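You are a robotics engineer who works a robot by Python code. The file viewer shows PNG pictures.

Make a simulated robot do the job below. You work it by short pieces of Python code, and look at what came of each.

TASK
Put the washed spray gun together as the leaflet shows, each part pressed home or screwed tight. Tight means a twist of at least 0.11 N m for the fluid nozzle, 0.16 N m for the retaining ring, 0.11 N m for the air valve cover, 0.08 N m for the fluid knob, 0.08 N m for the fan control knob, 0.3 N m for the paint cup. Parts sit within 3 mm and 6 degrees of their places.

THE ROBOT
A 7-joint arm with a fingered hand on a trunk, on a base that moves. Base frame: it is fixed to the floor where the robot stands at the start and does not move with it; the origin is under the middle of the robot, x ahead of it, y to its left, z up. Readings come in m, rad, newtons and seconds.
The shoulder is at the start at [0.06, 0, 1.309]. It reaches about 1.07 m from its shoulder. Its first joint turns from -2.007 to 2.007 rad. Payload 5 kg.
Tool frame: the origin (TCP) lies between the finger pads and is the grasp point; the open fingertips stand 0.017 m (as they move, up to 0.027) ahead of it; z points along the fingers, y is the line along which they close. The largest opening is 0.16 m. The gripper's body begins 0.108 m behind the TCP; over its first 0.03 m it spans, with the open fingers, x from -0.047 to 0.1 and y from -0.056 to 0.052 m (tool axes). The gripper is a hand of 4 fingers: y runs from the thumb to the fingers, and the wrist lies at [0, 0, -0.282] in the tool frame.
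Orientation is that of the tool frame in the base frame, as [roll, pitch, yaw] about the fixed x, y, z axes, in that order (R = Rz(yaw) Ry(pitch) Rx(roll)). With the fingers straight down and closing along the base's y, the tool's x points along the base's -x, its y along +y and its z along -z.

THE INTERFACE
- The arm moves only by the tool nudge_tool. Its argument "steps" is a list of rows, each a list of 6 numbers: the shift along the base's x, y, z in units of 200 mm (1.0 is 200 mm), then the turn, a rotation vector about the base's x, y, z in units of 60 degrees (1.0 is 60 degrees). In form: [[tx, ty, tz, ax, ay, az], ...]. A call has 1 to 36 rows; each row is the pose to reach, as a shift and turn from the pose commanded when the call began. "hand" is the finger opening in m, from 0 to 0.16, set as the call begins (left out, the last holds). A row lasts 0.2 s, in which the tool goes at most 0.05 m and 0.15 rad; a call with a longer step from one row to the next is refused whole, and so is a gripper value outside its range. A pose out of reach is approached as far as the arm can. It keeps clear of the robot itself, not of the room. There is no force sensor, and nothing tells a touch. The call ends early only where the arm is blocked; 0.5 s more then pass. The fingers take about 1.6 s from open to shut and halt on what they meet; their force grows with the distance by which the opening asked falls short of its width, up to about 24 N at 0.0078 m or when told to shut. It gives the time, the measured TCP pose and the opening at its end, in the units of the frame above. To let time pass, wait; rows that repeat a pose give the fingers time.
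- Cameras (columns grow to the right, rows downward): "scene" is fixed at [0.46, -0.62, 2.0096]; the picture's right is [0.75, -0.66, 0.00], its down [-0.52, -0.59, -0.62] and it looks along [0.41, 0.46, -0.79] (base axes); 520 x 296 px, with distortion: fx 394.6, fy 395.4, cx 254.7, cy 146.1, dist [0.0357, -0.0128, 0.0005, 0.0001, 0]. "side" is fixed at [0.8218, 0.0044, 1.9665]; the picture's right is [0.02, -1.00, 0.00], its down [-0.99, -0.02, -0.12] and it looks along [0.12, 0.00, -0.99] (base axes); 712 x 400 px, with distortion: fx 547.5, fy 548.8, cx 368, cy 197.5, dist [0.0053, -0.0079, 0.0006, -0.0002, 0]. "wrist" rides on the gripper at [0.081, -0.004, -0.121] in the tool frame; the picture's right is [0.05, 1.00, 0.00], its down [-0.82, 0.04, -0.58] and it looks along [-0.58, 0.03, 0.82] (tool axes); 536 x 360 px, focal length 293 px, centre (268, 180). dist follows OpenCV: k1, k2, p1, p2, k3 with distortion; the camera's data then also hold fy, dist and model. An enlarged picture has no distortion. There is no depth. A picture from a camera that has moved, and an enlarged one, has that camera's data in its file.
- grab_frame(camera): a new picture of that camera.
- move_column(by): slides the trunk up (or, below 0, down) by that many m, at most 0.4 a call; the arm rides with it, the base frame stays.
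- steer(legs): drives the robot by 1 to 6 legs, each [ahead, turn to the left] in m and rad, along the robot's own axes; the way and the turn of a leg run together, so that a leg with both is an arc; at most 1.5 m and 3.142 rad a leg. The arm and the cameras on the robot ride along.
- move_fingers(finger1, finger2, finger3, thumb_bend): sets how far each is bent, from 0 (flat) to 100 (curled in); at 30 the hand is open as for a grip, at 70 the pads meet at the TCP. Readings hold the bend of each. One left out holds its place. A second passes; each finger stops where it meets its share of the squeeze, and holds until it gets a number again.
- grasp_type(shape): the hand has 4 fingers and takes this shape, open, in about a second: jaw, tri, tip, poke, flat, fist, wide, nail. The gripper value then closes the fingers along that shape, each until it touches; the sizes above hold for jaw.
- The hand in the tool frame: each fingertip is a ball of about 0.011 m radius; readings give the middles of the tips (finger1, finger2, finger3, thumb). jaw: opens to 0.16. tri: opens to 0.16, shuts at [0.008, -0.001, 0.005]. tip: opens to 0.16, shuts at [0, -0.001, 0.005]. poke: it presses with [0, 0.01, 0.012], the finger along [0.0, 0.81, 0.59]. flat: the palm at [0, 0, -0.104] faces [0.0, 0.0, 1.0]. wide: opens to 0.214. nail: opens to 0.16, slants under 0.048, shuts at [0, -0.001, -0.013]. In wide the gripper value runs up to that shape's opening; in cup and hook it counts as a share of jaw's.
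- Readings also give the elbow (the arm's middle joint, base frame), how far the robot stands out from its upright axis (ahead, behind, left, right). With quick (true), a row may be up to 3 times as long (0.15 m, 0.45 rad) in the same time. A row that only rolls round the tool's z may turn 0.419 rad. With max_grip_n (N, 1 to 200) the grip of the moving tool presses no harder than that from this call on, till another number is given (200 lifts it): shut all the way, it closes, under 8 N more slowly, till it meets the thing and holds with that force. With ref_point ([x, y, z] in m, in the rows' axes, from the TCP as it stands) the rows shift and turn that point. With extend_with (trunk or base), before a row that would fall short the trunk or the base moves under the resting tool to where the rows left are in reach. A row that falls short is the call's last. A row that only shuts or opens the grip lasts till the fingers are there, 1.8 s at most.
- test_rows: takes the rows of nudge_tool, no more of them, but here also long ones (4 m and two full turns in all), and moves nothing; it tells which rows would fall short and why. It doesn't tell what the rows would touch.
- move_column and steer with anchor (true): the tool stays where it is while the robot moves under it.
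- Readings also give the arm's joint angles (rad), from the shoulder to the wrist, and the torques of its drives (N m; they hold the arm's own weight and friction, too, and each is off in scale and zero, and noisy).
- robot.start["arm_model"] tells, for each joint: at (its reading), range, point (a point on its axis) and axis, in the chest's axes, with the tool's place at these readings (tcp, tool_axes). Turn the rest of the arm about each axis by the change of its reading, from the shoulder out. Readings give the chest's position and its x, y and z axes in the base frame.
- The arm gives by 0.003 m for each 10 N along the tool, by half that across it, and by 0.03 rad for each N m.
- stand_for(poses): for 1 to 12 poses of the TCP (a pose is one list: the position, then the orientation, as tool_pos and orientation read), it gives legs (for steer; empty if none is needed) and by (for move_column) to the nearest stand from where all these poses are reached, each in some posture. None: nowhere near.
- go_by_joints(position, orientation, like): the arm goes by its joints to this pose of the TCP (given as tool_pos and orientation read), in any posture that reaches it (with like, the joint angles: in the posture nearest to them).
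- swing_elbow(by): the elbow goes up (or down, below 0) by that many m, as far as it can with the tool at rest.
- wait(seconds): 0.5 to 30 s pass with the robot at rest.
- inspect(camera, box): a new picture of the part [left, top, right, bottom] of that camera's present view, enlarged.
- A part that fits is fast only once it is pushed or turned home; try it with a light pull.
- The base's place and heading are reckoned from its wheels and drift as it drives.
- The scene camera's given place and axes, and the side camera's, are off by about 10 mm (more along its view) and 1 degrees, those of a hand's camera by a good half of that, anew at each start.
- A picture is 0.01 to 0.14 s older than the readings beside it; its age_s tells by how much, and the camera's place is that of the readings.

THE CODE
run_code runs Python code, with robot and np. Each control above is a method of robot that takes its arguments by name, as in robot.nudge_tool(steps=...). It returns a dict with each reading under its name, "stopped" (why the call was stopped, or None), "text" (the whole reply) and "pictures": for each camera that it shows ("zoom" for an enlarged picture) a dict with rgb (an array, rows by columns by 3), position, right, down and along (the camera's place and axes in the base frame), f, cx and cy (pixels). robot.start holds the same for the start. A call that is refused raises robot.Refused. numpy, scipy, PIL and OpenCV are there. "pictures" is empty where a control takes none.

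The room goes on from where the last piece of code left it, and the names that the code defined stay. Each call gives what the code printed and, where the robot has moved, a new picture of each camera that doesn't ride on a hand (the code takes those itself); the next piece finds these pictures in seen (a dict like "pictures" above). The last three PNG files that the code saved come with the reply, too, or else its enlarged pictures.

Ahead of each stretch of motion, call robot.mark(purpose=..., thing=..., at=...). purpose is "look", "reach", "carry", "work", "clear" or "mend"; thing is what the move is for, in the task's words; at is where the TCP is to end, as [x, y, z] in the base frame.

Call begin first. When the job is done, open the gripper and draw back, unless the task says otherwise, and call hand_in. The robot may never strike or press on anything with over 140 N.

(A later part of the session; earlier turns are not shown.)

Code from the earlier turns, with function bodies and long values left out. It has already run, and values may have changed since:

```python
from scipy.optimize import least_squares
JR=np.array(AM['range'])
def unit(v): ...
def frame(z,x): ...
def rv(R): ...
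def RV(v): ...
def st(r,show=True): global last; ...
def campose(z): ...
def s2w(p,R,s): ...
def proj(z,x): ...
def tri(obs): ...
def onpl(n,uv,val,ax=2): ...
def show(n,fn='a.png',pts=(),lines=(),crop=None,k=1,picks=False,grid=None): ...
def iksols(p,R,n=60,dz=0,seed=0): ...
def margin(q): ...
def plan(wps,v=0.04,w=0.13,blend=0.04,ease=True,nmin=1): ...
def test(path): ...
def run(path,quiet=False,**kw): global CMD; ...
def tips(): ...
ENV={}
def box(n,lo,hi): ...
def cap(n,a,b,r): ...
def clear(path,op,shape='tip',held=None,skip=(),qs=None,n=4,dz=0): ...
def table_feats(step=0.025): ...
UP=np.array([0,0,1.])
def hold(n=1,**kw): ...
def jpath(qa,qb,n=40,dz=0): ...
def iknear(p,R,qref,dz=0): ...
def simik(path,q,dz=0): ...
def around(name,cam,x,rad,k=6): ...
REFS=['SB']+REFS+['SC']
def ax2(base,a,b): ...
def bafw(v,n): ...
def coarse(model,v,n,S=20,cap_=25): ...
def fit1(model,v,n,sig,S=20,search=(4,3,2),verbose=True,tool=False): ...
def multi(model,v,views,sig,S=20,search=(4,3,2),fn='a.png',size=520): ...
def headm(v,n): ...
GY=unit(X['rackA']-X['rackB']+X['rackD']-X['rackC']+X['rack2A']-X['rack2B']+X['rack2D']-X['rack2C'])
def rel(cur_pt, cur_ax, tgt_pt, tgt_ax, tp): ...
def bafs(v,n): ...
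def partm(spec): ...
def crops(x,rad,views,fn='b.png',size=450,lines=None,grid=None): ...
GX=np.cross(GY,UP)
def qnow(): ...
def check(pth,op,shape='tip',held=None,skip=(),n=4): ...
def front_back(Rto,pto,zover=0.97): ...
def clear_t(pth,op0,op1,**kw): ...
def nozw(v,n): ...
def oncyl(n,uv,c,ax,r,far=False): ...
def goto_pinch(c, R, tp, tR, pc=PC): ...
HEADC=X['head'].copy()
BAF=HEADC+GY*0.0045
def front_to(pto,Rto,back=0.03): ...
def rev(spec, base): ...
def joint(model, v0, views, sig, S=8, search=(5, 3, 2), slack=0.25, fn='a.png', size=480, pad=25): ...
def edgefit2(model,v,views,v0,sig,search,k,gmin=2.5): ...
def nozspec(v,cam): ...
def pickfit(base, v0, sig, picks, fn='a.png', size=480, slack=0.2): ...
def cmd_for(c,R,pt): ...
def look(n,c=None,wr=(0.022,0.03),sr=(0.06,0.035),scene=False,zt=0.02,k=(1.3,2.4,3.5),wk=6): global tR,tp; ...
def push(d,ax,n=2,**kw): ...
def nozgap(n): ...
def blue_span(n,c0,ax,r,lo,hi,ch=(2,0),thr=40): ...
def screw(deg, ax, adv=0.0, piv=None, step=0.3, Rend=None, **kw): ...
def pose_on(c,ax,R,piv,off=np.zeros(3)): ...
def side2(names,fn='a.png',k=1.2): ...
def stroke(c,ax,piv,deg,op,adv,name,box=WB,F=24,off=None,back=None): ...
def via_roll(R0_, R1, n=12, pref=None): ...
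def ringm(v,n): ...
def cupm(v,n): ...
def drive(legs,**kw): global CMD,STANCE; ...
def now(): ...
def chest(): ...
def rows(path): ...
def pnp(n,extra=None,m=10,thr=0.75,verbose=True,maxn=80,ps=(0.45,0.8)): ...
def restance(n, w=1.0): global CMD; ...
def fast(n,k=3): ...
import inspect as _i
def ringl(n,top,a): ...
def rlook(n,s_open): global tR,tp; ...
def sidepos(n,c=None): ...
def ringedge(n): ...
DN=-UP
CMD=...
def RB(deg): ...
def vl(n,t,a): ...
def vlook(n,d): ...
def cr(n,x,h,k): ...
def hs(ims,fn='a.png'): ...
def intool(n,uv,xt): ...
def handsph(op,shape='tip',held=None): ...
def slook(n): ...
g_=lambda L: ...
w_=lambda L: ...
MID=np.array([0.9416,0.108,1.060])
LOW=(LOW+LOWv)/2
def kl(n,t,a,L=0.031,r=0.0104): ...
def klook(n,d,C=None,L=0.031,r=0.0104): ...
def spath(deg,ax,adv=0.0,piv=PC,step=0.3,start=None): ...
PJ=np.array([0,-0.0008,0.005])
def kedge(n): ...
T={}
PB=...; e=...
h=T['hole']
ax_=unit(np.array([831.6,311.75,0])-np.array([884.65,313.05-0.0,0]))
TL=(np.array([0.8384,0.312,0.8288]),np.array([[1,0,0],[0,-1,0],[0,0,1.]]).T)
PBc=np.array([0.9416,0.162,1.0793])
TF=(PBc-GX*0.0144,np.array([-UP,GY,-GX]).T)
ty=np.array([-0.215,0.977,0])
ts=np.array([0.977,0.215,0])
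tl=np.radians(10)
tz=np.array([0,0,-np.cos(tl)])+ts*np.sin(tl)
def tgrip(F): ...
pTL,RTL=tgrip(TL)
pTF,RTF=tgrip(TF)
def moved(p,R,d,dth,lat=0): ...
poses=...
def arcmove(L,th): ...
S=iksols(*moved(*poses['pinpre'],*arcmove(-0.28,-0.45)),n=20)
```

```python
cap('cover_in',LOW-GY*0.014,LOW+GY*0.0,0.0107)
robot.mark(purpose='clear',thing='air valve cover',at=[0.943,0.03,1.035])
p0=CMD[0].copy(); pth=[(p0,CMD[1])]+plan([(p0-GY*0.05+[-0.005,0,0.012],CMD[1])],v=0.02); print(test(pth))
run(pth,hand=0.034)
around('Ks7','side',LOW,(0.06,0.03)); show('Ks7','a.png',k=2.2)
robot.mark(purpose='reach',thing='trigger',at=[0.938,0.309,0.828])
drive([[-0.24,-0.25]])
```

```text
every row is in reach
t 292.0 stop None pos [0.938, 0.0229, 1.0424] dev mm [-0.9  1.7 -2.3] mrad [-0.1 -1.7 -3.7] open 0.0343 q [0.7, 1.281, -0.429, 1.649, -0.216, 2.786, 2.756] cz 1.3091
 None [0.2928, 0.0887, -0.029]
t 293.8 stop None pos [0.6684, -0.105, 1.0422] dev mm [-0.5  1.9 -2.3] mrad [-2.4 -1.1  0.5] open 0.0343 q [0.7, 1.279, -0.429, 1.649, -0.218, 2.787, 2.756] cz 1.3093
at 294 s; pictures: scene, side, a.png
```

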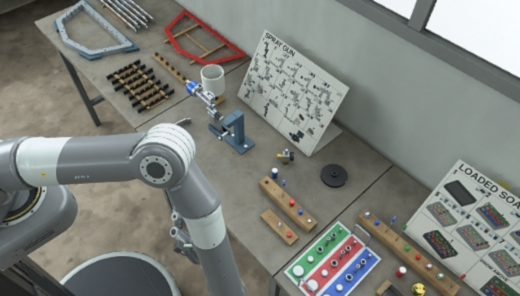

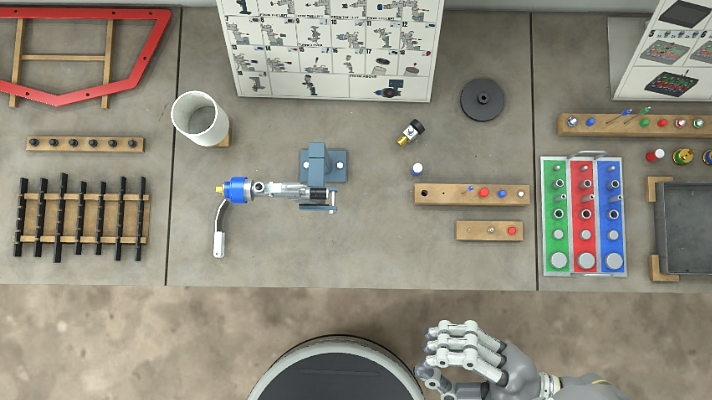

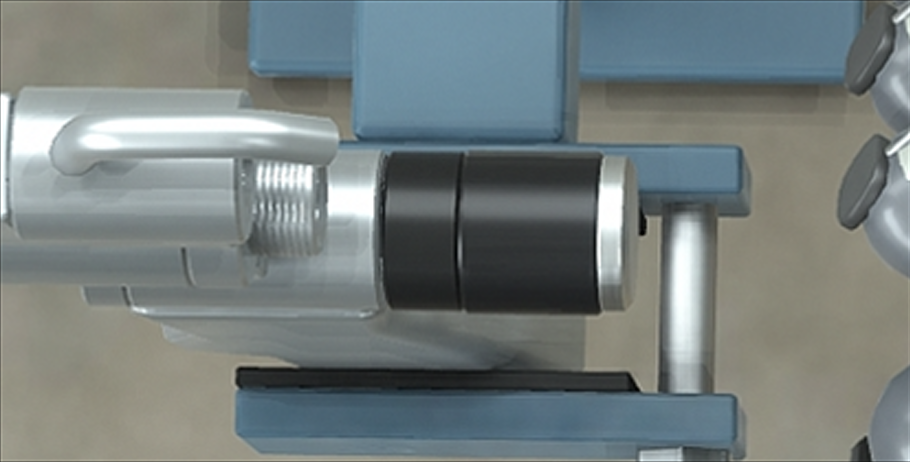

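```python
cap('ring_in',BAF-GY*0.004,BAF-GY*0.001,0.0235)
f2,roll=via_roll(CMD[1],RTL); print('roll',roll); p0=CMD[0].copy(); pre=pTL-RTL[:,2]*0.045
wps=[(np.array([0.72,0.08,1.01]),f2(0.45,0.45)),(np.array([0.79,0.27,0.95]),f2(0.9,0.9)),(np.array([0.88,0.32,0.90]),f2(1)),(pre+[-0.003,0,0.008],RTL),(pre,RTL)]
pth=plan(wps,v=0.045,w=0.135,blend=0.04); check(pth,0.025,'jaw',n=7); ql,_=simik(pth,qnow())
def simfrom(st_,wps,q,**kw):
    global CMD
    sv=CMD; CMD=list(st_)
    try: p2=plan(wps,**kw)
    finally: CMD=sv
    q2,e2=simik(p2,q); print(len(p2),'ik',e2.max().round(4),'minmargin',np.array([margin(q) for q in q2]).min(0).round(2),'qend',q2[-1].round(2)); return p2,q2
p2,q2=simfrom((pre,RTL),[(pTL,RTL)],ql[-1]); print(clear(p2,0.02,'jaw',qs=q2,n=6))
f3,roll=via_roll(RTL,RTF); print('roll',roll)
THELD=lambda: [np.r_[RTL.T@(TL[0]+TL[1]@np.array([s,n_,u])-pTL),r] for s,n_,r in((0,0,0.009),(0.02,0,0.009),(0.04,0,0.009),(0.07,-0.006,0.004),(0.11,0.009,0.004)) for u in(-0.002,-0.027)]
wps=[(pTL+[-0.01,0.0,0.03],RTL),(np.array([0.88,0.29,0.89]),f3(0.3)),(np.array([0.84,0.21,0.915]),f3(0.95)),(pTF+[-0.05,0.012,-0.055],RTF),(pTF+[0,0.012,-0.052],RTF)]
p3,q3=simfrom((pTL,RTL),wps,q2[-1],v=0.03,w=0.12,blend=0.02); print(clear(p3,0.005,'jaw',held=THELD(),qs=q3,n=7,skip=('trigger',)))
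p4,q4=simfrom(p3[-1],[(pTF+[0,0.008,-0.012],RTF),(pTF+[0,0,-0.006],RTF),(pTF,RTF)],q3[-1],v=0.008); print(clear(p4,0.005,'jaw',qs=q4,n=7))
```

```text
roll 2.063155382029508
23 would fall short: row 6, 7, 8, 9, 10, 11, 12, 13, 14, 15, 16, 17, 18, 19, 20, 21, 22, 23 (row 6: joint 6, 7 at its end (1 is at the shoulder); short by 0.016 m and 0.087 rad; another posture of the arm reaches the last pose; with extend_with the robot looks for a place from which the rows are in reach) ik 0.8426 minmargin [0.94 0.97 1.34 0.05 2.55 0.   0.  ] qend [-0.81  1.74 -1.23  2.    0.19  2.86  3.  ]
   [('aircap_in', 'body', 21, 14), ('trigger', 'f3', 22, 22), ('ring_in', 'body', 21, 26), ('nozzle_in', 'body', 21, 29), ('head', 'body', 22, 40), ('table', 'f3', 22, 50), ('barrel', 'body', 22, 57)]
2 ik 0.8551 minmargin [1.16 0.84 1.35 0.63 2.56 0.   0.  ] qend [-0.78  1.86 -1.22  1.87  0.3   2.86  3.  ]
[('trigger', 'f3', 1, -11), ('table', 'f3', 1, 6), ('aircap_in', 'wrist', 1, 14), ('ring_in', 'wrist', 1, 27), ('nozzle_in', 'wrist', 1, 29), ('head', 'wrist', 1, 42)]
roll 3.1357565741670896
32 ik 0.8816 minmargin [0.   0.   0.46 0.13 0.   0.   0.  ] qend [-1.76  2.19 -0.84  2.27  2.86  1.05  3.  ]
[('table', 'held', 0, 7), ('ring_in', 'cam', 5, 13), ('aircap_in', 'cam', 4, 13), ('barrel', 'held', 30, 15), ('handle', 'thumb', 31, 17), ('head', 'held', 30, 18), ('clamp', 'thumb', 31, 20)]
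9 ik 0.3255 minmargin [0.2  0.53 1.66 0.23 0.   1.72 0.  ] qend [-1.66  2.07 -0.91  2.34  2.86  1.14  3.  ]
[('handle2', 'thumb', 8, -2), ('handle', 'thumb', 7, 5), ('clamp', 'thumb', 7, 6), ('lowb', 'f3', 8, 23), ('head', 'f3', 8, 26), ('barrel', 'f3', 8, 28), ('ring_in', 'f3', 8, 30)]
at 294 s; pictures: scene, side
```

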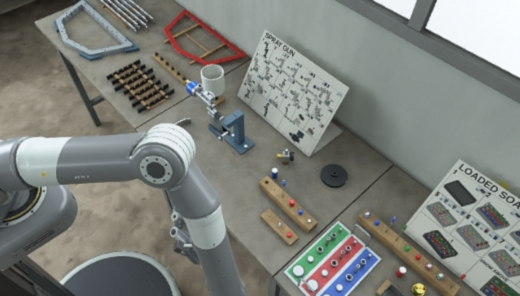

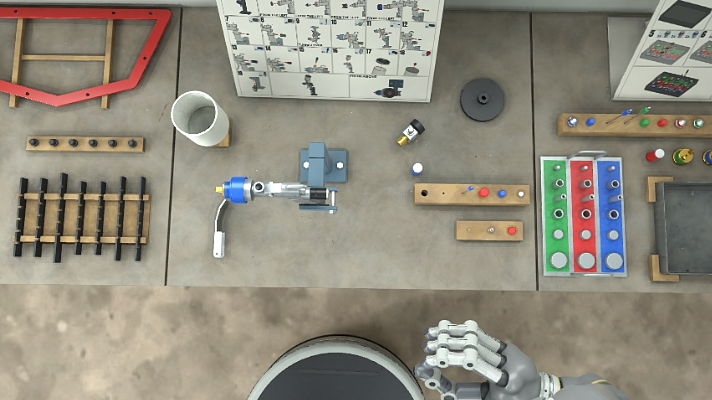

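```python
box('handle2',[0.9295,0.097,0.982],[0.9535,0.135,1.022]); box('handle',[0.9295,0.089,0.928],[0.9535,0.125,0.982])
f2,roll=via_roll(CMD[1],RTL,pref=-4); print('roll',roll)
wps=[(np.array([0.70,-0.02,1.02]),f2(0.3,0.25)),(np.array([0.73,0.10,0.99]),f2(0.6,0.55)),(np.array([0.79,0.27,0.95]),f2(0.92,0.9)),(np.array([0.88,0.32,0.90]),f2(1)),(pre+[-0.003,0,0.008],RTL),(pre,RTL)]
pth=plan(wps,v=0.045,w=0.14,blend=0.04); check(pth,0.025,'jaw',n=7); ql,_=simik(pth,qnow())
p2,q2=simfrom((pre,RTL),[(pTL,RTL)],ql[-1])
f3,roll=via_roll(RTL,RTF,pref=-3); print('roll',roll)
wps=[(pTL+[-0.01,0.0,0.03],RTL),(np.array([0.87,0.31,0.92]),f3(0.1,0.15)),(np.array([0.80,0.27,0.94]),f3(0.45,0.6)),(np.array([0.83,0.20,0.925]),f3(0.95)),(pTF+[-0.05,0.012,-0.055],RTF),(pTF+[0,0.012,-0.052],RTF)]
p3,q3=simfrom((pTL,RTL),wps,q2[-1],v=0.03,w=0.12,blend=0.02); print(clear(p3,0.005,'jaw',held=THELD(),qs=q3,n=7,skip=('trigger',))); print(q3[::4].round(2))
p4,q4=simfrom(p3[-1],[(pTF+[0,0.008,-0.012],RTF),(pTF+[0,0,-0.006],RTF),(pTF,RTF)],q3[-1],v=0.008); print(clear(p4,0.005,'jaw',qs=q4,n=7))
```

```text
roll -4.220029925150078
35 every row is in reach ik 0.0 minmargin [0.73 1.17 1.66 0.13 1.41 0.11 0.28] qend [-1.05  1.3  -0.87  1.59  1.06  0.84  1.2 ]
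   [('aircap_in', 'body', 33, 15), ('trigger', 'f3', 34, 22), ('ring_in', 'cam', 30, 25), ('nozzle_in', 'body', 33, 29), ('head', 'cam', 30, 33), ('barrel', 'cam', 30, 50), ('table', 'f3', 34, 50)]
2 ik 0.0 minmargin [0.92 1.31 1.72 1.01 1.76 2.05 1.8 ] qend [-1.01  1.39 -0.83  1.51  1.11  0.8   1.2 ]
roll -3.1474287330124966
33 ik 0.5561 minmargin [0.   0.32 1.47 0.08 0.   1.98 0.86] qend [-1.95  2.39 -0.64  2.33  2.86  0.54 -2.15]
[('table', 'held', 0, 7), ('barrel', 'held', 31, 15), ('head', 'held', 31, 18), ('aircap_in', 'wrist', 0, 19), ('clamp', 'thumb', 32, 20), ('ring_in', 'held', 31, 21), ('lowb', 'held', 31, 22)]
[[-1.03  1.36 -0.84  1.55  1.1   0.81  1.2 ]
 [-1.14  1.09 -0.78  1.88  1.21  0.55  0.72]
 [-1.13  0.94 -0.63  2.05  1.54  0.18  0.1 ]
 [-1.52  1.21 -0.95  2.2   2.1   0.48 -0.74]
 [-1.78  1.52 -1.08  2.36  2.3   0.8  -1.23]
 [-1.95  1.79 -1.03  2.39  2.58  0.76 -1.53]
 [-1.95  2.03 -0.84  2.4   2.86  0.59 -1.85]
 [-1.95  2.03 -0.47  2.44  2.86  0.09 -1.51]
 [-1.95  2.39 -0.64  2.33  2.86  0.54 -2.15]]
9 ik 0.4282 minmargin [0.   0.24 1.78 0.21 0.   2.16 0.76] qend [-1.95  2.47 -0.79  2.35  2.86  0.71 -2.24]
[('handle2', 'thumb', 8, 5), ('clamp', 'thumb', 7, 6), ('handle', 'thumb', 7, 14), ('lowb', 'f3', 8, 23), ('head', 'f3', 8, 26), ('barrel', 'f3', 8, 28), ('ring_in', 'f3', 8, 30)]
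at 294 s; pictures: scene, side
```

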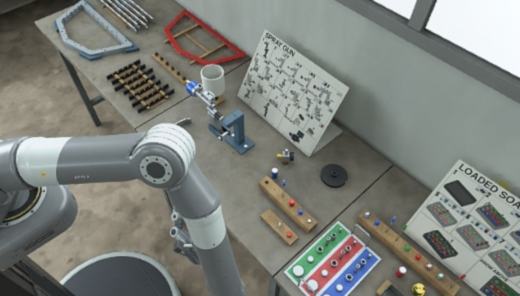

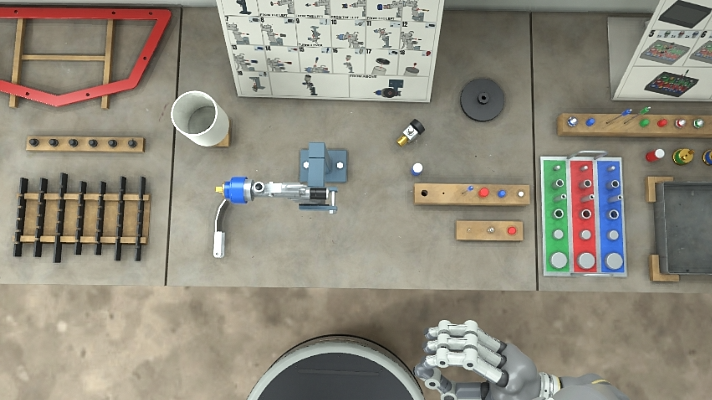

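```python
S=iksols(pTL,RTL,n=80,seed=1); S=S[(np.abs(S[:,4])<1.6)&(S[:,5]>-0.3)]; S=S[np.argsort(S[:,2])]
def carry(f3,sw,ro):
    return [(pTL+[-0.01,0.0,0.03],RTL),(np.array([0.88,0.31,0.92]),f3(sw[0],ro[0])),(np.array([0.83,0.28,0.94]),f3(sw[1],ro[1])),(np.array([0.85,0.20,0.925]),f3(sw[2],ro[2])),(pTF+[-0.05,0.012,-0.055],RTF),(pTF+[0,0.012,-0.052],RTF),(pTF,RTF)]
import io,contextlib
for q in S[::max(1,len(S)//7)]:
    for pref in(-3,3):
        f3,roll=via_roll(RTL,RTF,pref=pref)
        for nm,sw,ro in(('rollfirst',(0.1,0.45,0.95),(0.15,0.6,0.95)),('swingfirst',(0.3,0.9,1),(0.0,0.3,0.9))):
            with contextlib.redirect_stdout(io.StringIO()) as o: p3,q3=simfrom((pTL,RTL),carry(f3,sw,ro),q,v=0.03,w=0.12,blend=0.02)
            if 'ik 0.0 ' in o.getvalue() or 'ik 0.000' in o.getvalue(): print(q.round(2),pref,nm,o.getvalue().strip())
```

```text
[-0.93  1.32 -0.71  1.51  0.98  0.69  1.29] -3 rollfirst 34 ik 0.0 minmargin [0.58 0.98 1.79 0.24 1.63 1.44 1.72] qend [-1.28  1.64 -0.77  2.22  1.05 -1.4   0.09]
[-0.91  1.3  -0.67  1.51  0.95  0.66  1.32] -3 rollfirst 34 ik 0.0 minmargin [0.5  0.92 1.75 0.24 1.64 1.53 1.69] qend [-1.35  1.71 -0.81  2.22  1.04 -1.33  0.15]
[-0.91  1.3  -0.67  1.51  0.95  0.66  1.32] -3 swingfirst 37 ik 0.0 minmargin [0.82 1.13 1.88 0.3  1.52 1.13 1.28] qend [-1.06  1.46 -0.63  2.22  1.06 -1.62 -0.07]
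[-0.83  1.25 -0.55  1.51  0.79  0.57  1.44] -3 rollfirst 34 ik 0.0 minmargin [0.23 0.68 1.65 0.24 1.7  1.78 1.57] qend [-1.57  1.97 -0.91  2.22  0.97 -1.08  0.37]
[-0.83  1.25 -0.55  1.51  0.79  0.57  1.44] -3 swingfirst 37 ik 0.0 minmargin [0.75 1.09 1.9  0.3  1.53 1.2  1.26] qend [-1.12  1.5  -0.67  2.22  1.06 -1.56 -0.03]
[-0.65  1.17 -0.29  1.51  0.3   0.43  1.83] -3 swingfirst 37 ik 0.0 minmargin [0.1  0.58 1.63 0.3  1.64 1.77 0.96] qend [-1.66  2.07 -0.94  2.22  0.92 -0.98  0.47]
at 294 s; pictures: none, as the robot has not moved
```

```python
qref=np.array([-0.86,1.27,-0.6,1.51,0.85,0.6,1.4])
for pm in([0.86,0.33,0.90],[0.89,0.325,0.89],[0.84,0.33,0.92]):
    pm=np.array(pm); qb,e=iknear(pm,RTL,qref); jp,qs=jpath(qnow(),qb); print(pm,qb.round(2),round(e,4),clear(jp,0.03,'jaw',qs=qs,n=4))
    print('   ',[tuple(p.round(2)) for p,R in jp[::6]])
print([l for l in dir(robot) if not l.startswith('_')]); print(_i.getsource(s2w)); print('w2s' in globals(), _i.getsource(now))
```

```text
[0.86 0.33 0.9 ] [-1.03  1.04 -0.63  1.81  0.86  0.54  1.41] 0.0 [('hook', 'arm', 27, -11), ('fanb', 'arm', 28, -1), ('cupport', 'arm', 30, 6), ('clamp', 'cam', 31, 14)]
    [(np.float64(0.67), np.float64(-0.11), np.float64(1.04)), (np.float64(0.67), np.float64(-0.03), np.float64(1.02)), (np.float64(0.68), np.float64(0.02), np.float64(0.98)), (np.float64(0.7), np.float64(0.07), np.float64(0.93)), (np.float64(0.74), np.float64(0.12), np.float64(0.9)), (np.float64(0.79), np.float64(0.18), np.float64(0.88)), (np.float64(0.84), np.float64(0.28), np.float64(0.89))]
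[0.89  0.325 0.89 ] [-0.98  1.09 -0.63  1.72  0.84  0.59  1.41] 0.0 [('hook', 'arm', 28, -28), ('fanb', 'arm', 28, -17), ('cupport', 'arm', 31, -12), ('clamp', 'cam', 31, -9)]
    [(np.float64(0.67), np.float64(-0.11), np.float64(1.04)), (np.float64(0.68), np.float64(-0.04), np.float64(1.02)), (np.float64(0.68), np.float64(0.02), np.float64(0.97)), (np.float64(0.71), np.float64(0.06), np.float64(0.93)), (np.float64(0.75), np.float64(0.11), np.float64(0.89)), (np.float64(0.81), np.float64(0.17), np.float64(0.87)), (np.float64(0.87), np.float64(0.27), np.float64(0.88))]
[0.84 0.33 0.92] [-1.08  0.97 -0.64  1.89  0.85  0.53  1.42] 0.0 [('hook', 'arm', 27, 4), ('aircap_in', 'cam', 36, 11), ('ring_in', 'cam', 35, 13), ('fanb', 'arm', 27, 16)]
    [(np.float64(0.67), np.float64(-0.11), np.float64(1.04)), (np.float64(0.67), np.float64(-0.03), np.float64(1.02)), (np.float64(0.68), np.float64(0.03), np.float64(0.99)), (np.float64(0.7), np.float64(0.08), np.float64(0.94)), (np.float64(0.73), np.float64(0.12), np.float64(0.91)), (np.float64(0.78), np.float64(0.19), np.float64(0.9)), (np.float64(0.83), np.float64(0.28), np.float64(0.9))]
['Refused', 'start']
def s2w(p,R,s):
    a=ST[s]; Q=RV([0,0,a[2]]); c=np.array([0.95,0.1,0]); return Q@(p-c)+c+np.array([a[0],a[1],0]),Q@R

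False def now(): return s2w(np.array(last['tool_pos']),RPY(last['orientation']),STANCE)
at 294 s; pictures: none, as the robot has not moved
```

```python
def quiet_sim(st_,wps,q,**kw):
    with contextlib.redirect_stdout(io.StringIO()) as o: p3,q3=simfrom(st_,wps,q,**kw)
    return p3,q3,o.getvalue().strip()
f2,roll=via_roll(CMD[1],RTL,pref=-4); f3,_=via_roll(RTL,RTF,pref=-3); cand={}
for nm,sw,ro in(('a',(0.3,0.6,0.92),(0.25,0.55,0.9)),('b',(0.15,0.45,0.9),(0.3,0.65,0.92)),('c',(0.1,0.35,0.85),(0.35,0.72,0.97)),('d',(0.05,0.25,0.8),(0.35,0.75,1))):
    wps=[(np.array([0.70,-0.03,1.03]),f2(sw[0],ro[0])),(np.array([0.73,0.09,1.0]),f2(sw[1],ro[1])),(np.array([0.79,0.27,0.95]),f2(sw[2],ro[2])),(np.array([0.88,0.325,0.895]),f2(1)),(pre+[-0.003,0,0.006],RTL),(pre,RTL)]
    pa,qa,o=quiet_sim(CMD,wps,qnow(),v=0.045,w=0.142,blend=0.04); print(nm,o,test(pa)[:40],clear(pa,0.025,'jaw',qs=qa,n=3)); cand[nm]=pa
    _,qb,_=quiet_sim((pre,RTL),[(pTL,RTL)],qa[-1])
    for n2,sw,ro in(('rollfirst',(0.1,0.45,0.95),(0.15,0.6,0.95)),('swingfirst',(0.3,0.9,1),(0.0,0.3,0.9))):
        print('    ',n2,quiet_sim((pTL,RTL),carry(f3,sw,ro),qb[-1],v=0.03,w=0.12,blend=0.02)[2])
```

```text
a 35 ik 0.0 minmargin [0.75 1.14 1.69 0.13 1.42 0.11 0.28] qend [-1.04  1.29 -0.85  1.59  1.04  0.81  1.21] every row is in reach [('aircap_in', 'body', 34, 15), ('trigger', 'f3', 34, 22), ('ring_in', 'body', 34, 26)]
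     rollfirst 34 ik 0.0001 minmargin [0.8  1.12 1.75 0.24 1.46 1.21 1.79] qend [-1.08  1.47 -0.65  2.22  1.06 -1.59 -0.05]
     swingfirst 37 ik 0.5143 minmargin [0.   0.48 1.52 0.16 0.   1.96 1.79] qend [-1.74  2.17 -0.95  2.22  0.87 -0.9   0.58]
b 35 ik 0.0001 minmargin [1.03 0.95 2.   0.2  1.37 0.11 0.29] qend [-0.86  1.15 -0.57  1.59  0.73  0.59  1.46] every row is in reach [('aircap_in', 'body', 34, 15), ('trigger', 'f3', 34, 22), ('ring_in', 'body', 34, 26)]
     rollfirst 34 ik 0.0 minmargin [0.19 0.64 1.64 0.24 1.71 1.82 1.54] qend [-1.61  2.01 -0.92  2.22  0.95 -1.04  0.41]
     swingfirst 37 ik 0.0 minmargin [0.72 1.08 1.88 0.3  1.53 1.22 1.25] qend [-1.14  1.52 -0.69  2.22  1.06 -1.54 -0.01]
c 37 ik 0.0001 minmargin [1.26 0.95 2.08 0.23 0.62 0.1  0.29] qend [-0.09  1.12  0.49  1.59  2.24 -0.69  0.03] every row is in reach [('aircap_in', 'body', 36, 15), ('trigger', 'f3', 36, 22), ('ring_in', 'body', 36, 26)]
     rollfirst 34 ik 0.0 minmargin [1.26 1.16 2.1  0.24 0.65 0.81 2.67] qend [-0.66  1.25 -0.33  2.22  1.   -1.89 -0.33]
     swingfirst 37 ik 0.0 minmargin [0.84 1.15 1.95 0.3  0.65 1.1  1.29] qend [-1.03  1.44 -0.61  2.22  1.05 -1.64 -0.09]
d 38 ik 0.0 minmargin [1.19 0.98 2.14 0.25 0.47 0.1  0.29] qend [-0.18  1.08  0.35  1.59  2.39 -0.6  -0.09] every row is in reach [('aircap_in', 'body', 37, 15), ('trigger', 'f3', 37, 22), ('ring_in', 'body', 37, 26)]
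     rollfirst 34 ik 0.0 minmargin [1.03 1.12 2.08 0.24 0.5  0.99 2.79] qend [-0.87  1.34 -0.49  2.22  1.04 -1.76 -0.2 ]
     swingfirst 37 ik 0.5143 minmargin [0.   0.48 1.53 0.16 0.   1.96 2.39] qend [-1.74  2.17 -0.95  2.22  0.87 -0.9   0.58]
at 294 s; pictures: scene, side
```

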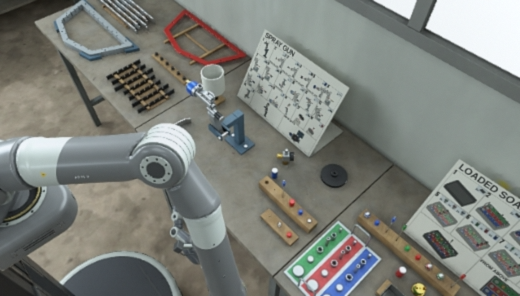

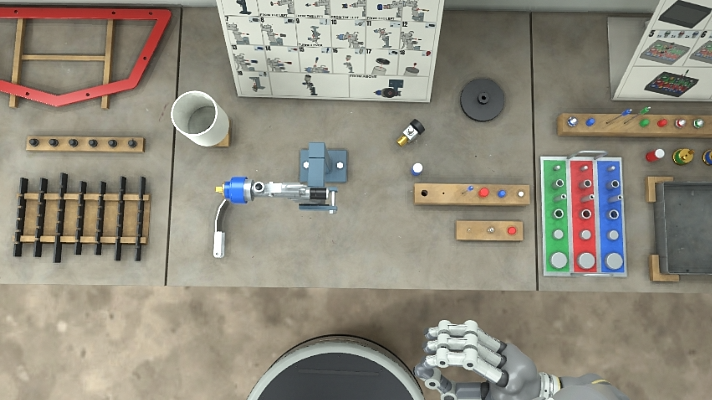

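```python
run(cand['b'],hand=0.022); tips()
fast('T1'); tp,tR=pnp('T1',m=16,ps=(3,8))
def trig_lines(F):
    o,A=F; W_=lambda L:np.array([o+A@np.array(q)/1000 for q in L]); out=[]
    for u in(0,-28.6): out.append(W_([(46.2,-8,u),(-2,-8,u),(-7,-3.8,u),(-7,4,u),(-2,8,u),(46.2,6,u),(46.2,-8,u)]))
    for u in(0,-28.6): out.append(W_([(46.2,-5.9,u),(70.2,-5.9,u),(96.1,-0.2,u),(113,10.7,u)]))
    return out
show('T1','a.png',k=0.7,lines=trig_lines(TL))
```

```text
t 301.4 stop None pos [0.9305, 0.3126, 0.8705] dev mm [-0.5  2.4 -1. ] mrad [-3.7  4.5  5.2] open 0.0238 q [-0.878, 1.159, -0.597, 1.578, 0.744, 0.621, 1.44] cz 1.3073
tips [[0.0305, 0.0216, 0.0061], [0.0005, 0.0224, 0.0067], [-0.0305, 0.0207, 0.0061], [0.0002, -0.0237, 0.0044]] bend [64.0, 65.0, 65.0, 64.0] open 0.0238
Traceback (most recent call last):
  File "code181", line 2, in <module>
    fast('T1'); tp,tR=pnp('T1',m=16,ps=(3,8))
                      ~~~^^^^^^^^^^^^^^^^^^^^
  File "code92", line 18, in pnp
    o=automatch(n,thr=thr,m=mm,store=False,maxn=maxn); XX=[a[2] for a in o]; UV=[a[3] for a in o]
  File "code23", line 17, in automatch
    for k,(ref,uv) in TF.items():
                      ^^^^^^^^
AttributeError: 'tuple' object has no attribute 'items'
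at 301 s; pictures: scene, side, z.png
```

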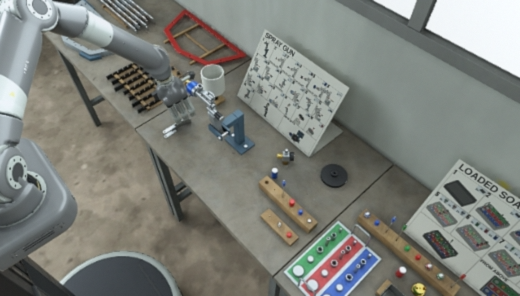

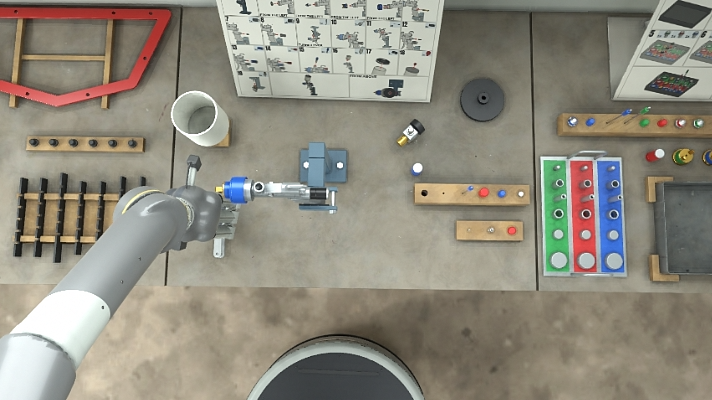

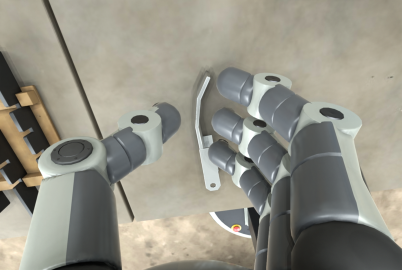

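```python
import linecache
TFIN=TF
import ast,dis,types
TF={}; table_feats(); print(len(TF),REFS)
used={}
def gl(co):
    s={i.argval for i in dis.get_instructions(co) if i.opname=='LOAD_GLOBAL'}
    for c_ in co.co_consts:
        if isinstance(c_,types.CodeType): s|=gl(c_)
    return s
for nm,fn_ in list(globals().items()):
    if isinstance(fn_,types.FunctionType) and fn_.__code__.co_filename.startswith('code') and int(fn_.__code__.co_filename[4:])<95:
        for g in gl(fn_.__code__): used.setdefault(g,[]).append(nm)
asg=set()
for k in linecache.cache:
    if k.startswith('code') and int(k[4:])>=95:
        try: tr_=ast.parse(''.join(linecache.cache[k][2]))
        except Exception: continue
        for nd in tr_.body:
            if isinstance(nd,ast.FunctionDef): asg.add(nd.name); continue
            for n_ in ast.walk(nd):
                if isinstance(n_,ast.Name) and isinstance(n_.ctx,ast.Store): asg.add(n_.id)
print({g:used[g] for g in asg if g in used})
tp,tR=pnp('T1',m=16,ps=(3,8))
def trig_lines(F):
    o,A=F; W_=lambda L:np.array([o+A@np.array(q)/1000 for q in L]); out=[]
    for u in(0,-28.6): out.append(W_([(46.2,-8,u),(-2,-8,u),(-7,-3.8,u),(-7,4,u),(-2,8,u),(46.2,6,u),(46.2,-8,u)]))
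    for u in(0,-28.6): out.append(W_([(46.2,-5.9,u),(70.2,-5.9,u),(96.1,-0.2,u),(113,10.7,u)]))
    return out
show('T1','a.png',k=1.4,crop=(600,200,1150,850),lines=trig_lines(TL),grid=50)
```

```text
296 ['SB', 'SA', 'S1', 'S2', 'S3', 'S4', 'S5', 'S7', 'SC']
{'TF': ['table_feats', 'automatch'], 'tp': ['look'], 'tR': ['look'], 'OFFA': ['stroke'], 'handsph': ['clear'], 'CMD': ['dense', 'rows', 'dev', 'locate', 'hold', 'shift', 'pnp', 'rel', 'front_back', 'goto_pinch', 'front_to', 'push', 'screw', 'stroke', 'drive', 'restance']}
T1 matches 20 vis-meas [-0.23  3.62  0.5   0.33 -0.39  3.02] vis-cmd [-1.52  5.29 -0.02] [-3.4  4.   7.3]
at 301 s; pictures: a.png
```

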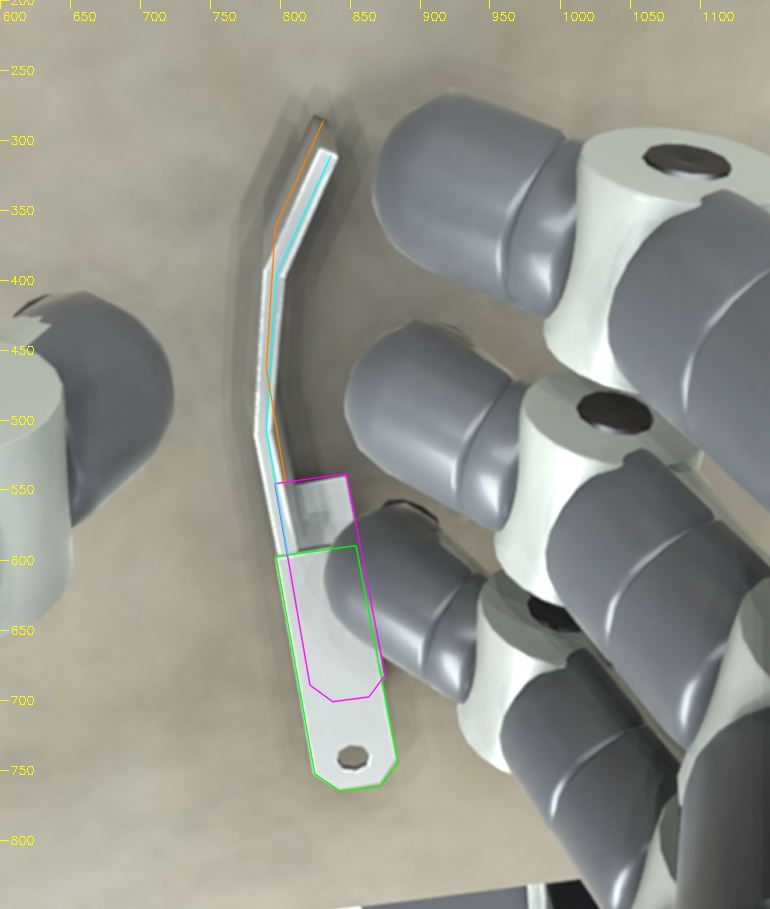

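```python
restance('T1',0.85); tp,tR=pnp('T1'); 
Rg=RV(-0.7*rv(tR@CMD[1].T))@RTL; pg=pTL-(tp-CMD[0])-np.array([-0.5,0,-0.5])*1e-3
run([(pg-RTL[:,2]*d,Rg) for d in(0.033,0.018,0.007,0.002,0)])
fast('T2'); tp,tR=pnp('T2'); print('off',RTL.T@(tp-pTL)*1000,rv(tR@RTL.T)*1000)
show('T2','a.png',k=1.2,crop=(600,300,1150,950),lines=trig_lines(TL),grid=50)
```

```text
ST [0.1536 3.3455 3.9029]
T1 matches 20 vis-meas [-0.02  0.55  0.48  0.25 -0.19  0.44] vis-cmd [-1.32  2.22 -0.05] [-3.5  4.2  4.7]
t 302.7 stop None pos [0.9383, 0.3067, 0.8253] dev mm [-2.4  3.5 -2.5] mrad [-0.5  0.   2.3] open 0.0238 q [-0.824, 1.246, -0.552, 1.51, 0.794, 0.569, 1.433] cz 1.3072
T2 matches 18 vis-meas [ 0.04 -0.25  0.2   1.47  0.27 -0.2 ] vis-cmd [-2.15  2.56 -1.02] [0.3 1.6 1.8]
off [-0.4689 -0.2558  0.4003] [ 2.7882 -1.3015 -1.5437]
at 303 s; pictures: scene, side, z.png, a.png
```

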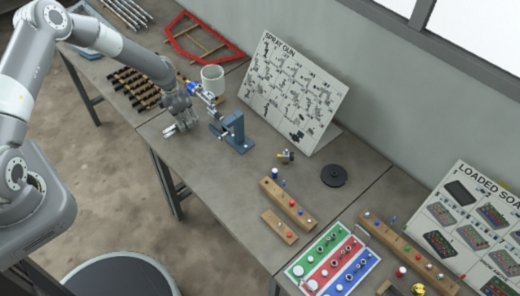

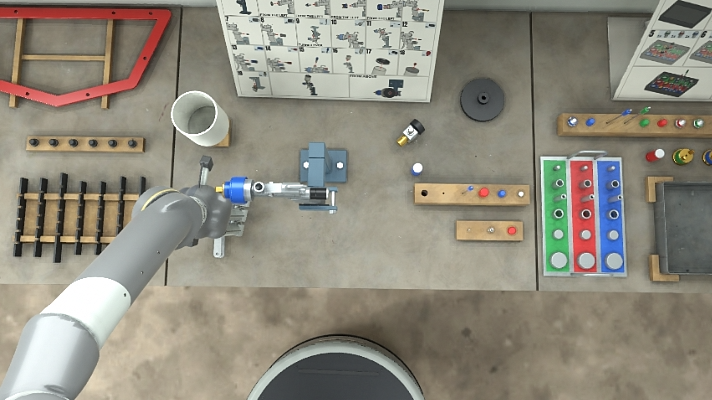

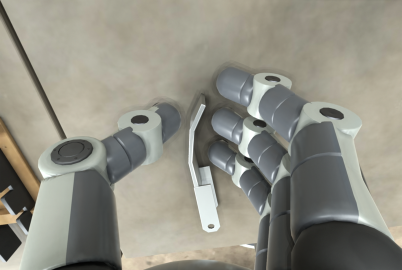

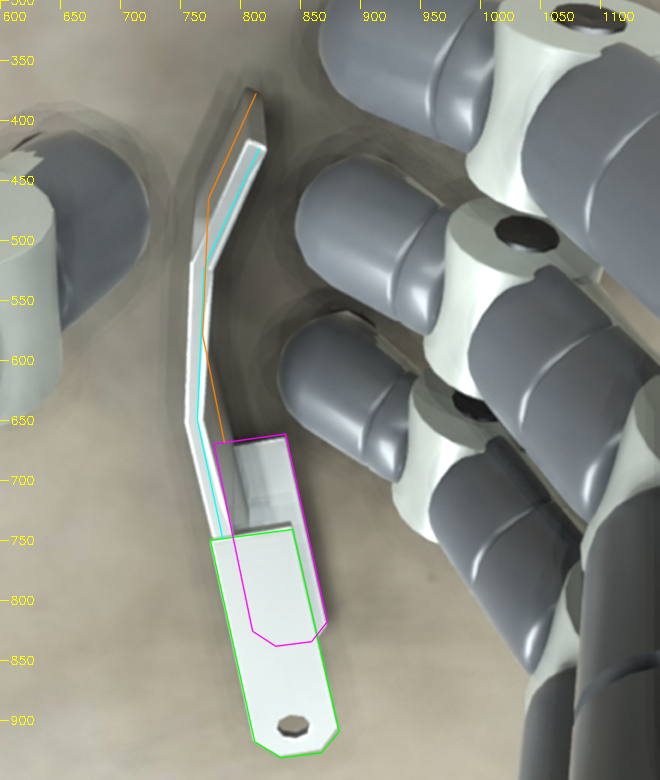

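```python
hold(4,hand=0.0,max_grip_n=22); tips()
fast('T3'); tp,tR=pnp('T3'); show('T3','a.png',k=1.2,crop=(550,250,1150,1000),lines=trig_lines(TL),grid=50)
around('T3c','scene',[0.895,0.305,0.83],[0.09,0.07]); show('T3c','b.png',k=3,lines=trig_lines(TL))
```

```text
t 304.8 stop None pos [0.9383, 0.3067, 0.8258] dev mm [-2.4  3.5 -2. ] mrad [2.1 2.5 3.6] open 0.0014 q [-0.824, 1.246, -0.553, 1.51, 0.792, 0.569, 1.431] cz 1.3073
tips [[0.0299, 0.0011, 0.002], [0.0004, 0.0105, 0.0073], [-0.0305, 0.0045, 0.0048], [0.0, -0.012, 0.003]] bend [74.0, 70.0, 72.0, 69.0] open 0.0014
T3 matches 19 vis-meas [-0.2  -0.34  0.63 -0.87 -0.97 -1.  ] vis-cmd [-2.17  2.49 -0.41] [0.8 1.9 2.3]
at 305 s; pictures: scene, side, z.png, a.png, b.png
```

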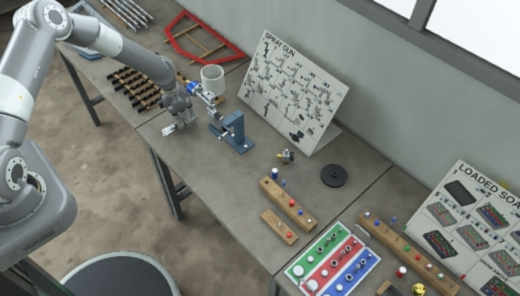

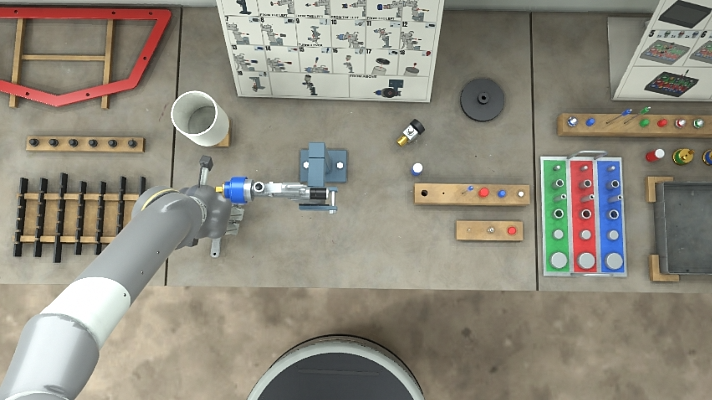

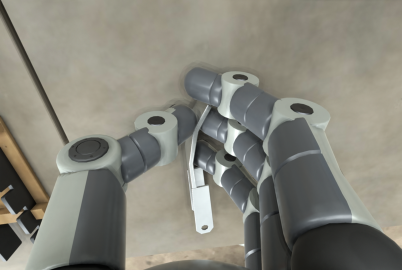

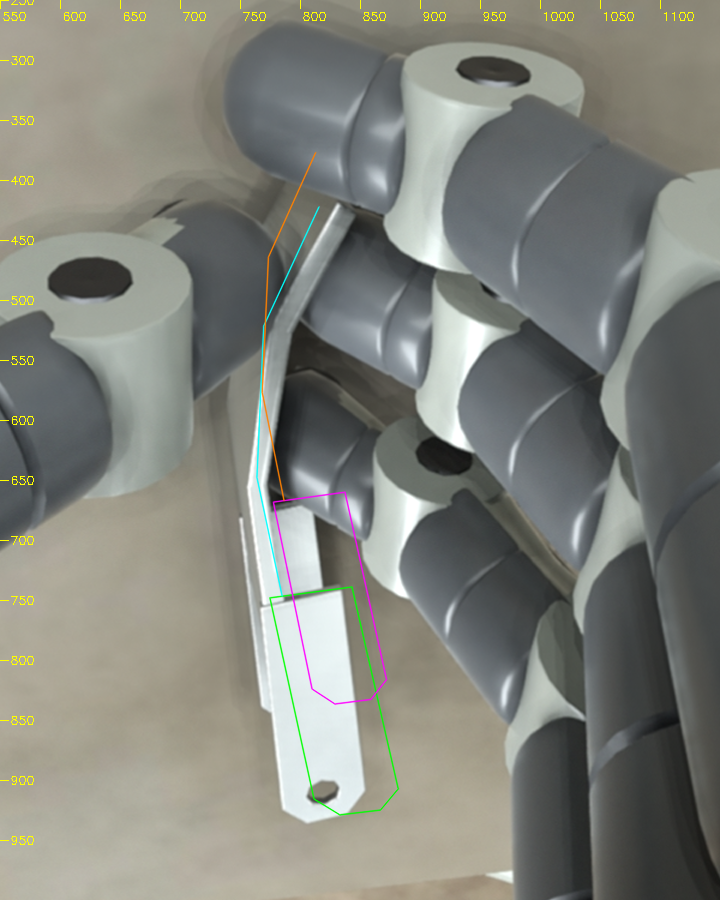

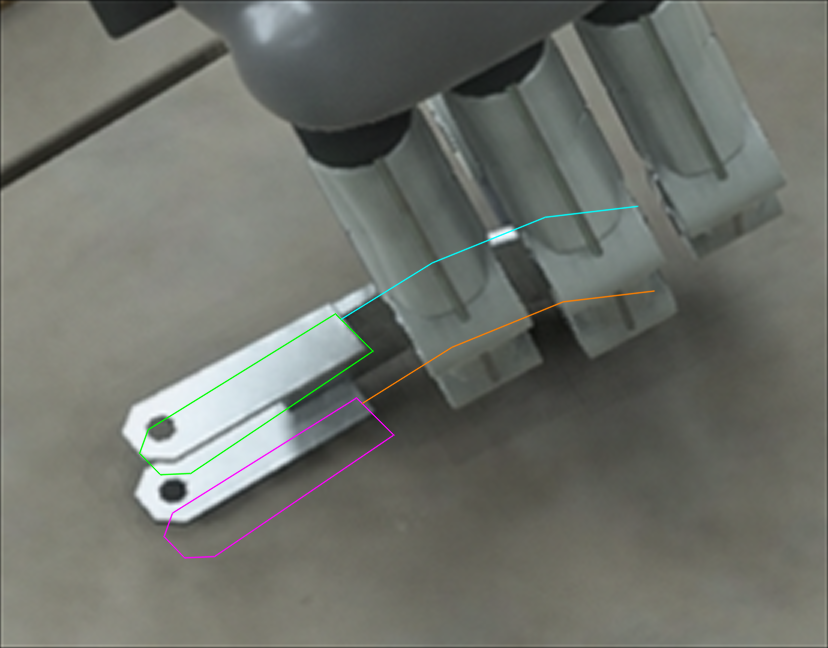

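```python
def ptfit(F0,picks,fn='a.png',lines=None,size=640,sig=(20,300),slack=0.2):
    views=list(picks); o0,A0=F0; B={n:campose(n)[1][:,:2] for n in views}
    def FF(v): return o0+v[:3]/1000,RV(v[3:6]/1000)@A0
    def f(v):
        o,A=FF(v); r=[]
        for i,n in enumerate(views):
            sc,org,L=picks[n]
            for q,uv in L: r+=list(proj(n,o+A@np.array(q)/1000+B[n]@v[6+2*i:8+2*i]/1000)-(np.array(uv)/sc+org))
        return np.r_[np.array(r)/0.8,v[:3]/sig[0],v[3:6]/sig[1],v[6:]/slack]
    s=least_squares(f,np.zeros(6+2*len(views)),loss='soft_l1',f_scale=2); F=FF(s.x)
    print('fit',s.x.round(1),'sd',np.sqrt(np.diag(np.linalg.pinv(s.jac.T@s.jac)))[:6].round(2),'\n res',(s.fun[:len(s.fun)-len(s.x)]*0.8).round(1))
    if fn and lines:
        ims=[]
        for n in views:
            ls=lines(F); uv=np.vstack([proj(n,l) for l in ls]); lo=uv.min(0)-20; hi=uv.max(0)+20
            ims.append(show(n,None,lines=ls,pts=[np.array(u)/picks[n][0]+picks[n][1] for _,u in picks[n][2]],crop=(int(lo[0]),int(lo[1]),int(hi[0]),int(hi[1])),k=min(5,size/max(hi-lo))))
        hs(ims,fn)
    return F
F3=ptfit(TL,{'T3':(1.2,(550,250),[((0,0,0),(322,792)),((46.2,-8,0),(261,606)),((46.2,6,0),(342,587)),((-2,8,0),(365,790)),((-2,-8,0),(282,808)),((113,10.7,0),(345,207)),((70.2,-5.9,0),(259,487))]),
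'T3c':(3,(0,0),[((0,0,0),(161,428)),((0,0,-26.1),(173,490)),((46.2,-8,0),(330,302)),((46.2,6,-26.1),(376,408))])},fn=None)
inhand=lambda F:(tR.T@(F[0]-tp),tR.T@F[1]); H3=inhand(F3); print(H3[0]*1000,H3[1].round(3))
ENV.pop('trigger',None)
robot.mark(purpose='carry',thing='trigger',at=[0.929,0.165,0.98])
p0=CMD[0].copy(); run([(p0+np.array([-0.25,0.08,1])*d,CMD[1]) for d in(0.004,0.012,0.022,0.03)]); tips()
fast('T4'); tp,tR=pnp('T4'); F4=(tp+tR@H3[0],tR@H3[1]); show('T4','a.png',k=1.2,crop=(550,250,1150,1000),lines=trig_lines(F4),grid=50)
around('T4c','scene',[0.885,0.305,0.85],[0.09,0.07]); show('T4c','b.png',k=3,lines=trig_lines(F4))
```

```text
fit [  0.2   5.8   0.5 211.  -16.6 -86.2  -0.1   0.    0.    0.1] sd [ 0.24  0.21  0.26 13.34  4.24  1.76] 
 res [ 1.3 -0.5 -1.4 -0.3 -1.1  1.8  0.2 -0.5  0.6  0.7  0.9  1.  -0.3 -3.7  0.4  0.4 -0.3 -0.8  0.7 -0.3 -1.  -0.1]
[-96.956   12.7966 -19.1265] [[ 0.978  0.091  0.19 ]
 [-0.13   0.97   0.206]
 [ 0.166  0.226 -0.96 ]]
t 306.1 stop None pos [0.9318, 0.3063, 0.8564] dev mm [-1.3  0.7 -1.4] mrad [ 2.4 -0.6  1.8] open 0.0006 q [-0.85, 1.178, -0.571, 1.571, 0.773, 0.583, 1.429] cz 1.3072
tips [[0.0299, 0.0011, 0.002], [0.0003, 0.0112, 0.0073], [-0.0307, 0.0052, 0.0059], [0.0, -0.012, 0.003]] bend [74.0, 69.0, 72.0, 69.0] open 0.0006
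T4 matches 24 vis-meas [-0.05  0.52 -0.41 -0.1   0.31 -0.62] vis-cmd [-1.15  0.85 -1.3 ] [ 1.4 -0.   1.5]
at 306 s; pictures: scene, side, z.png, a.png, b.png
```

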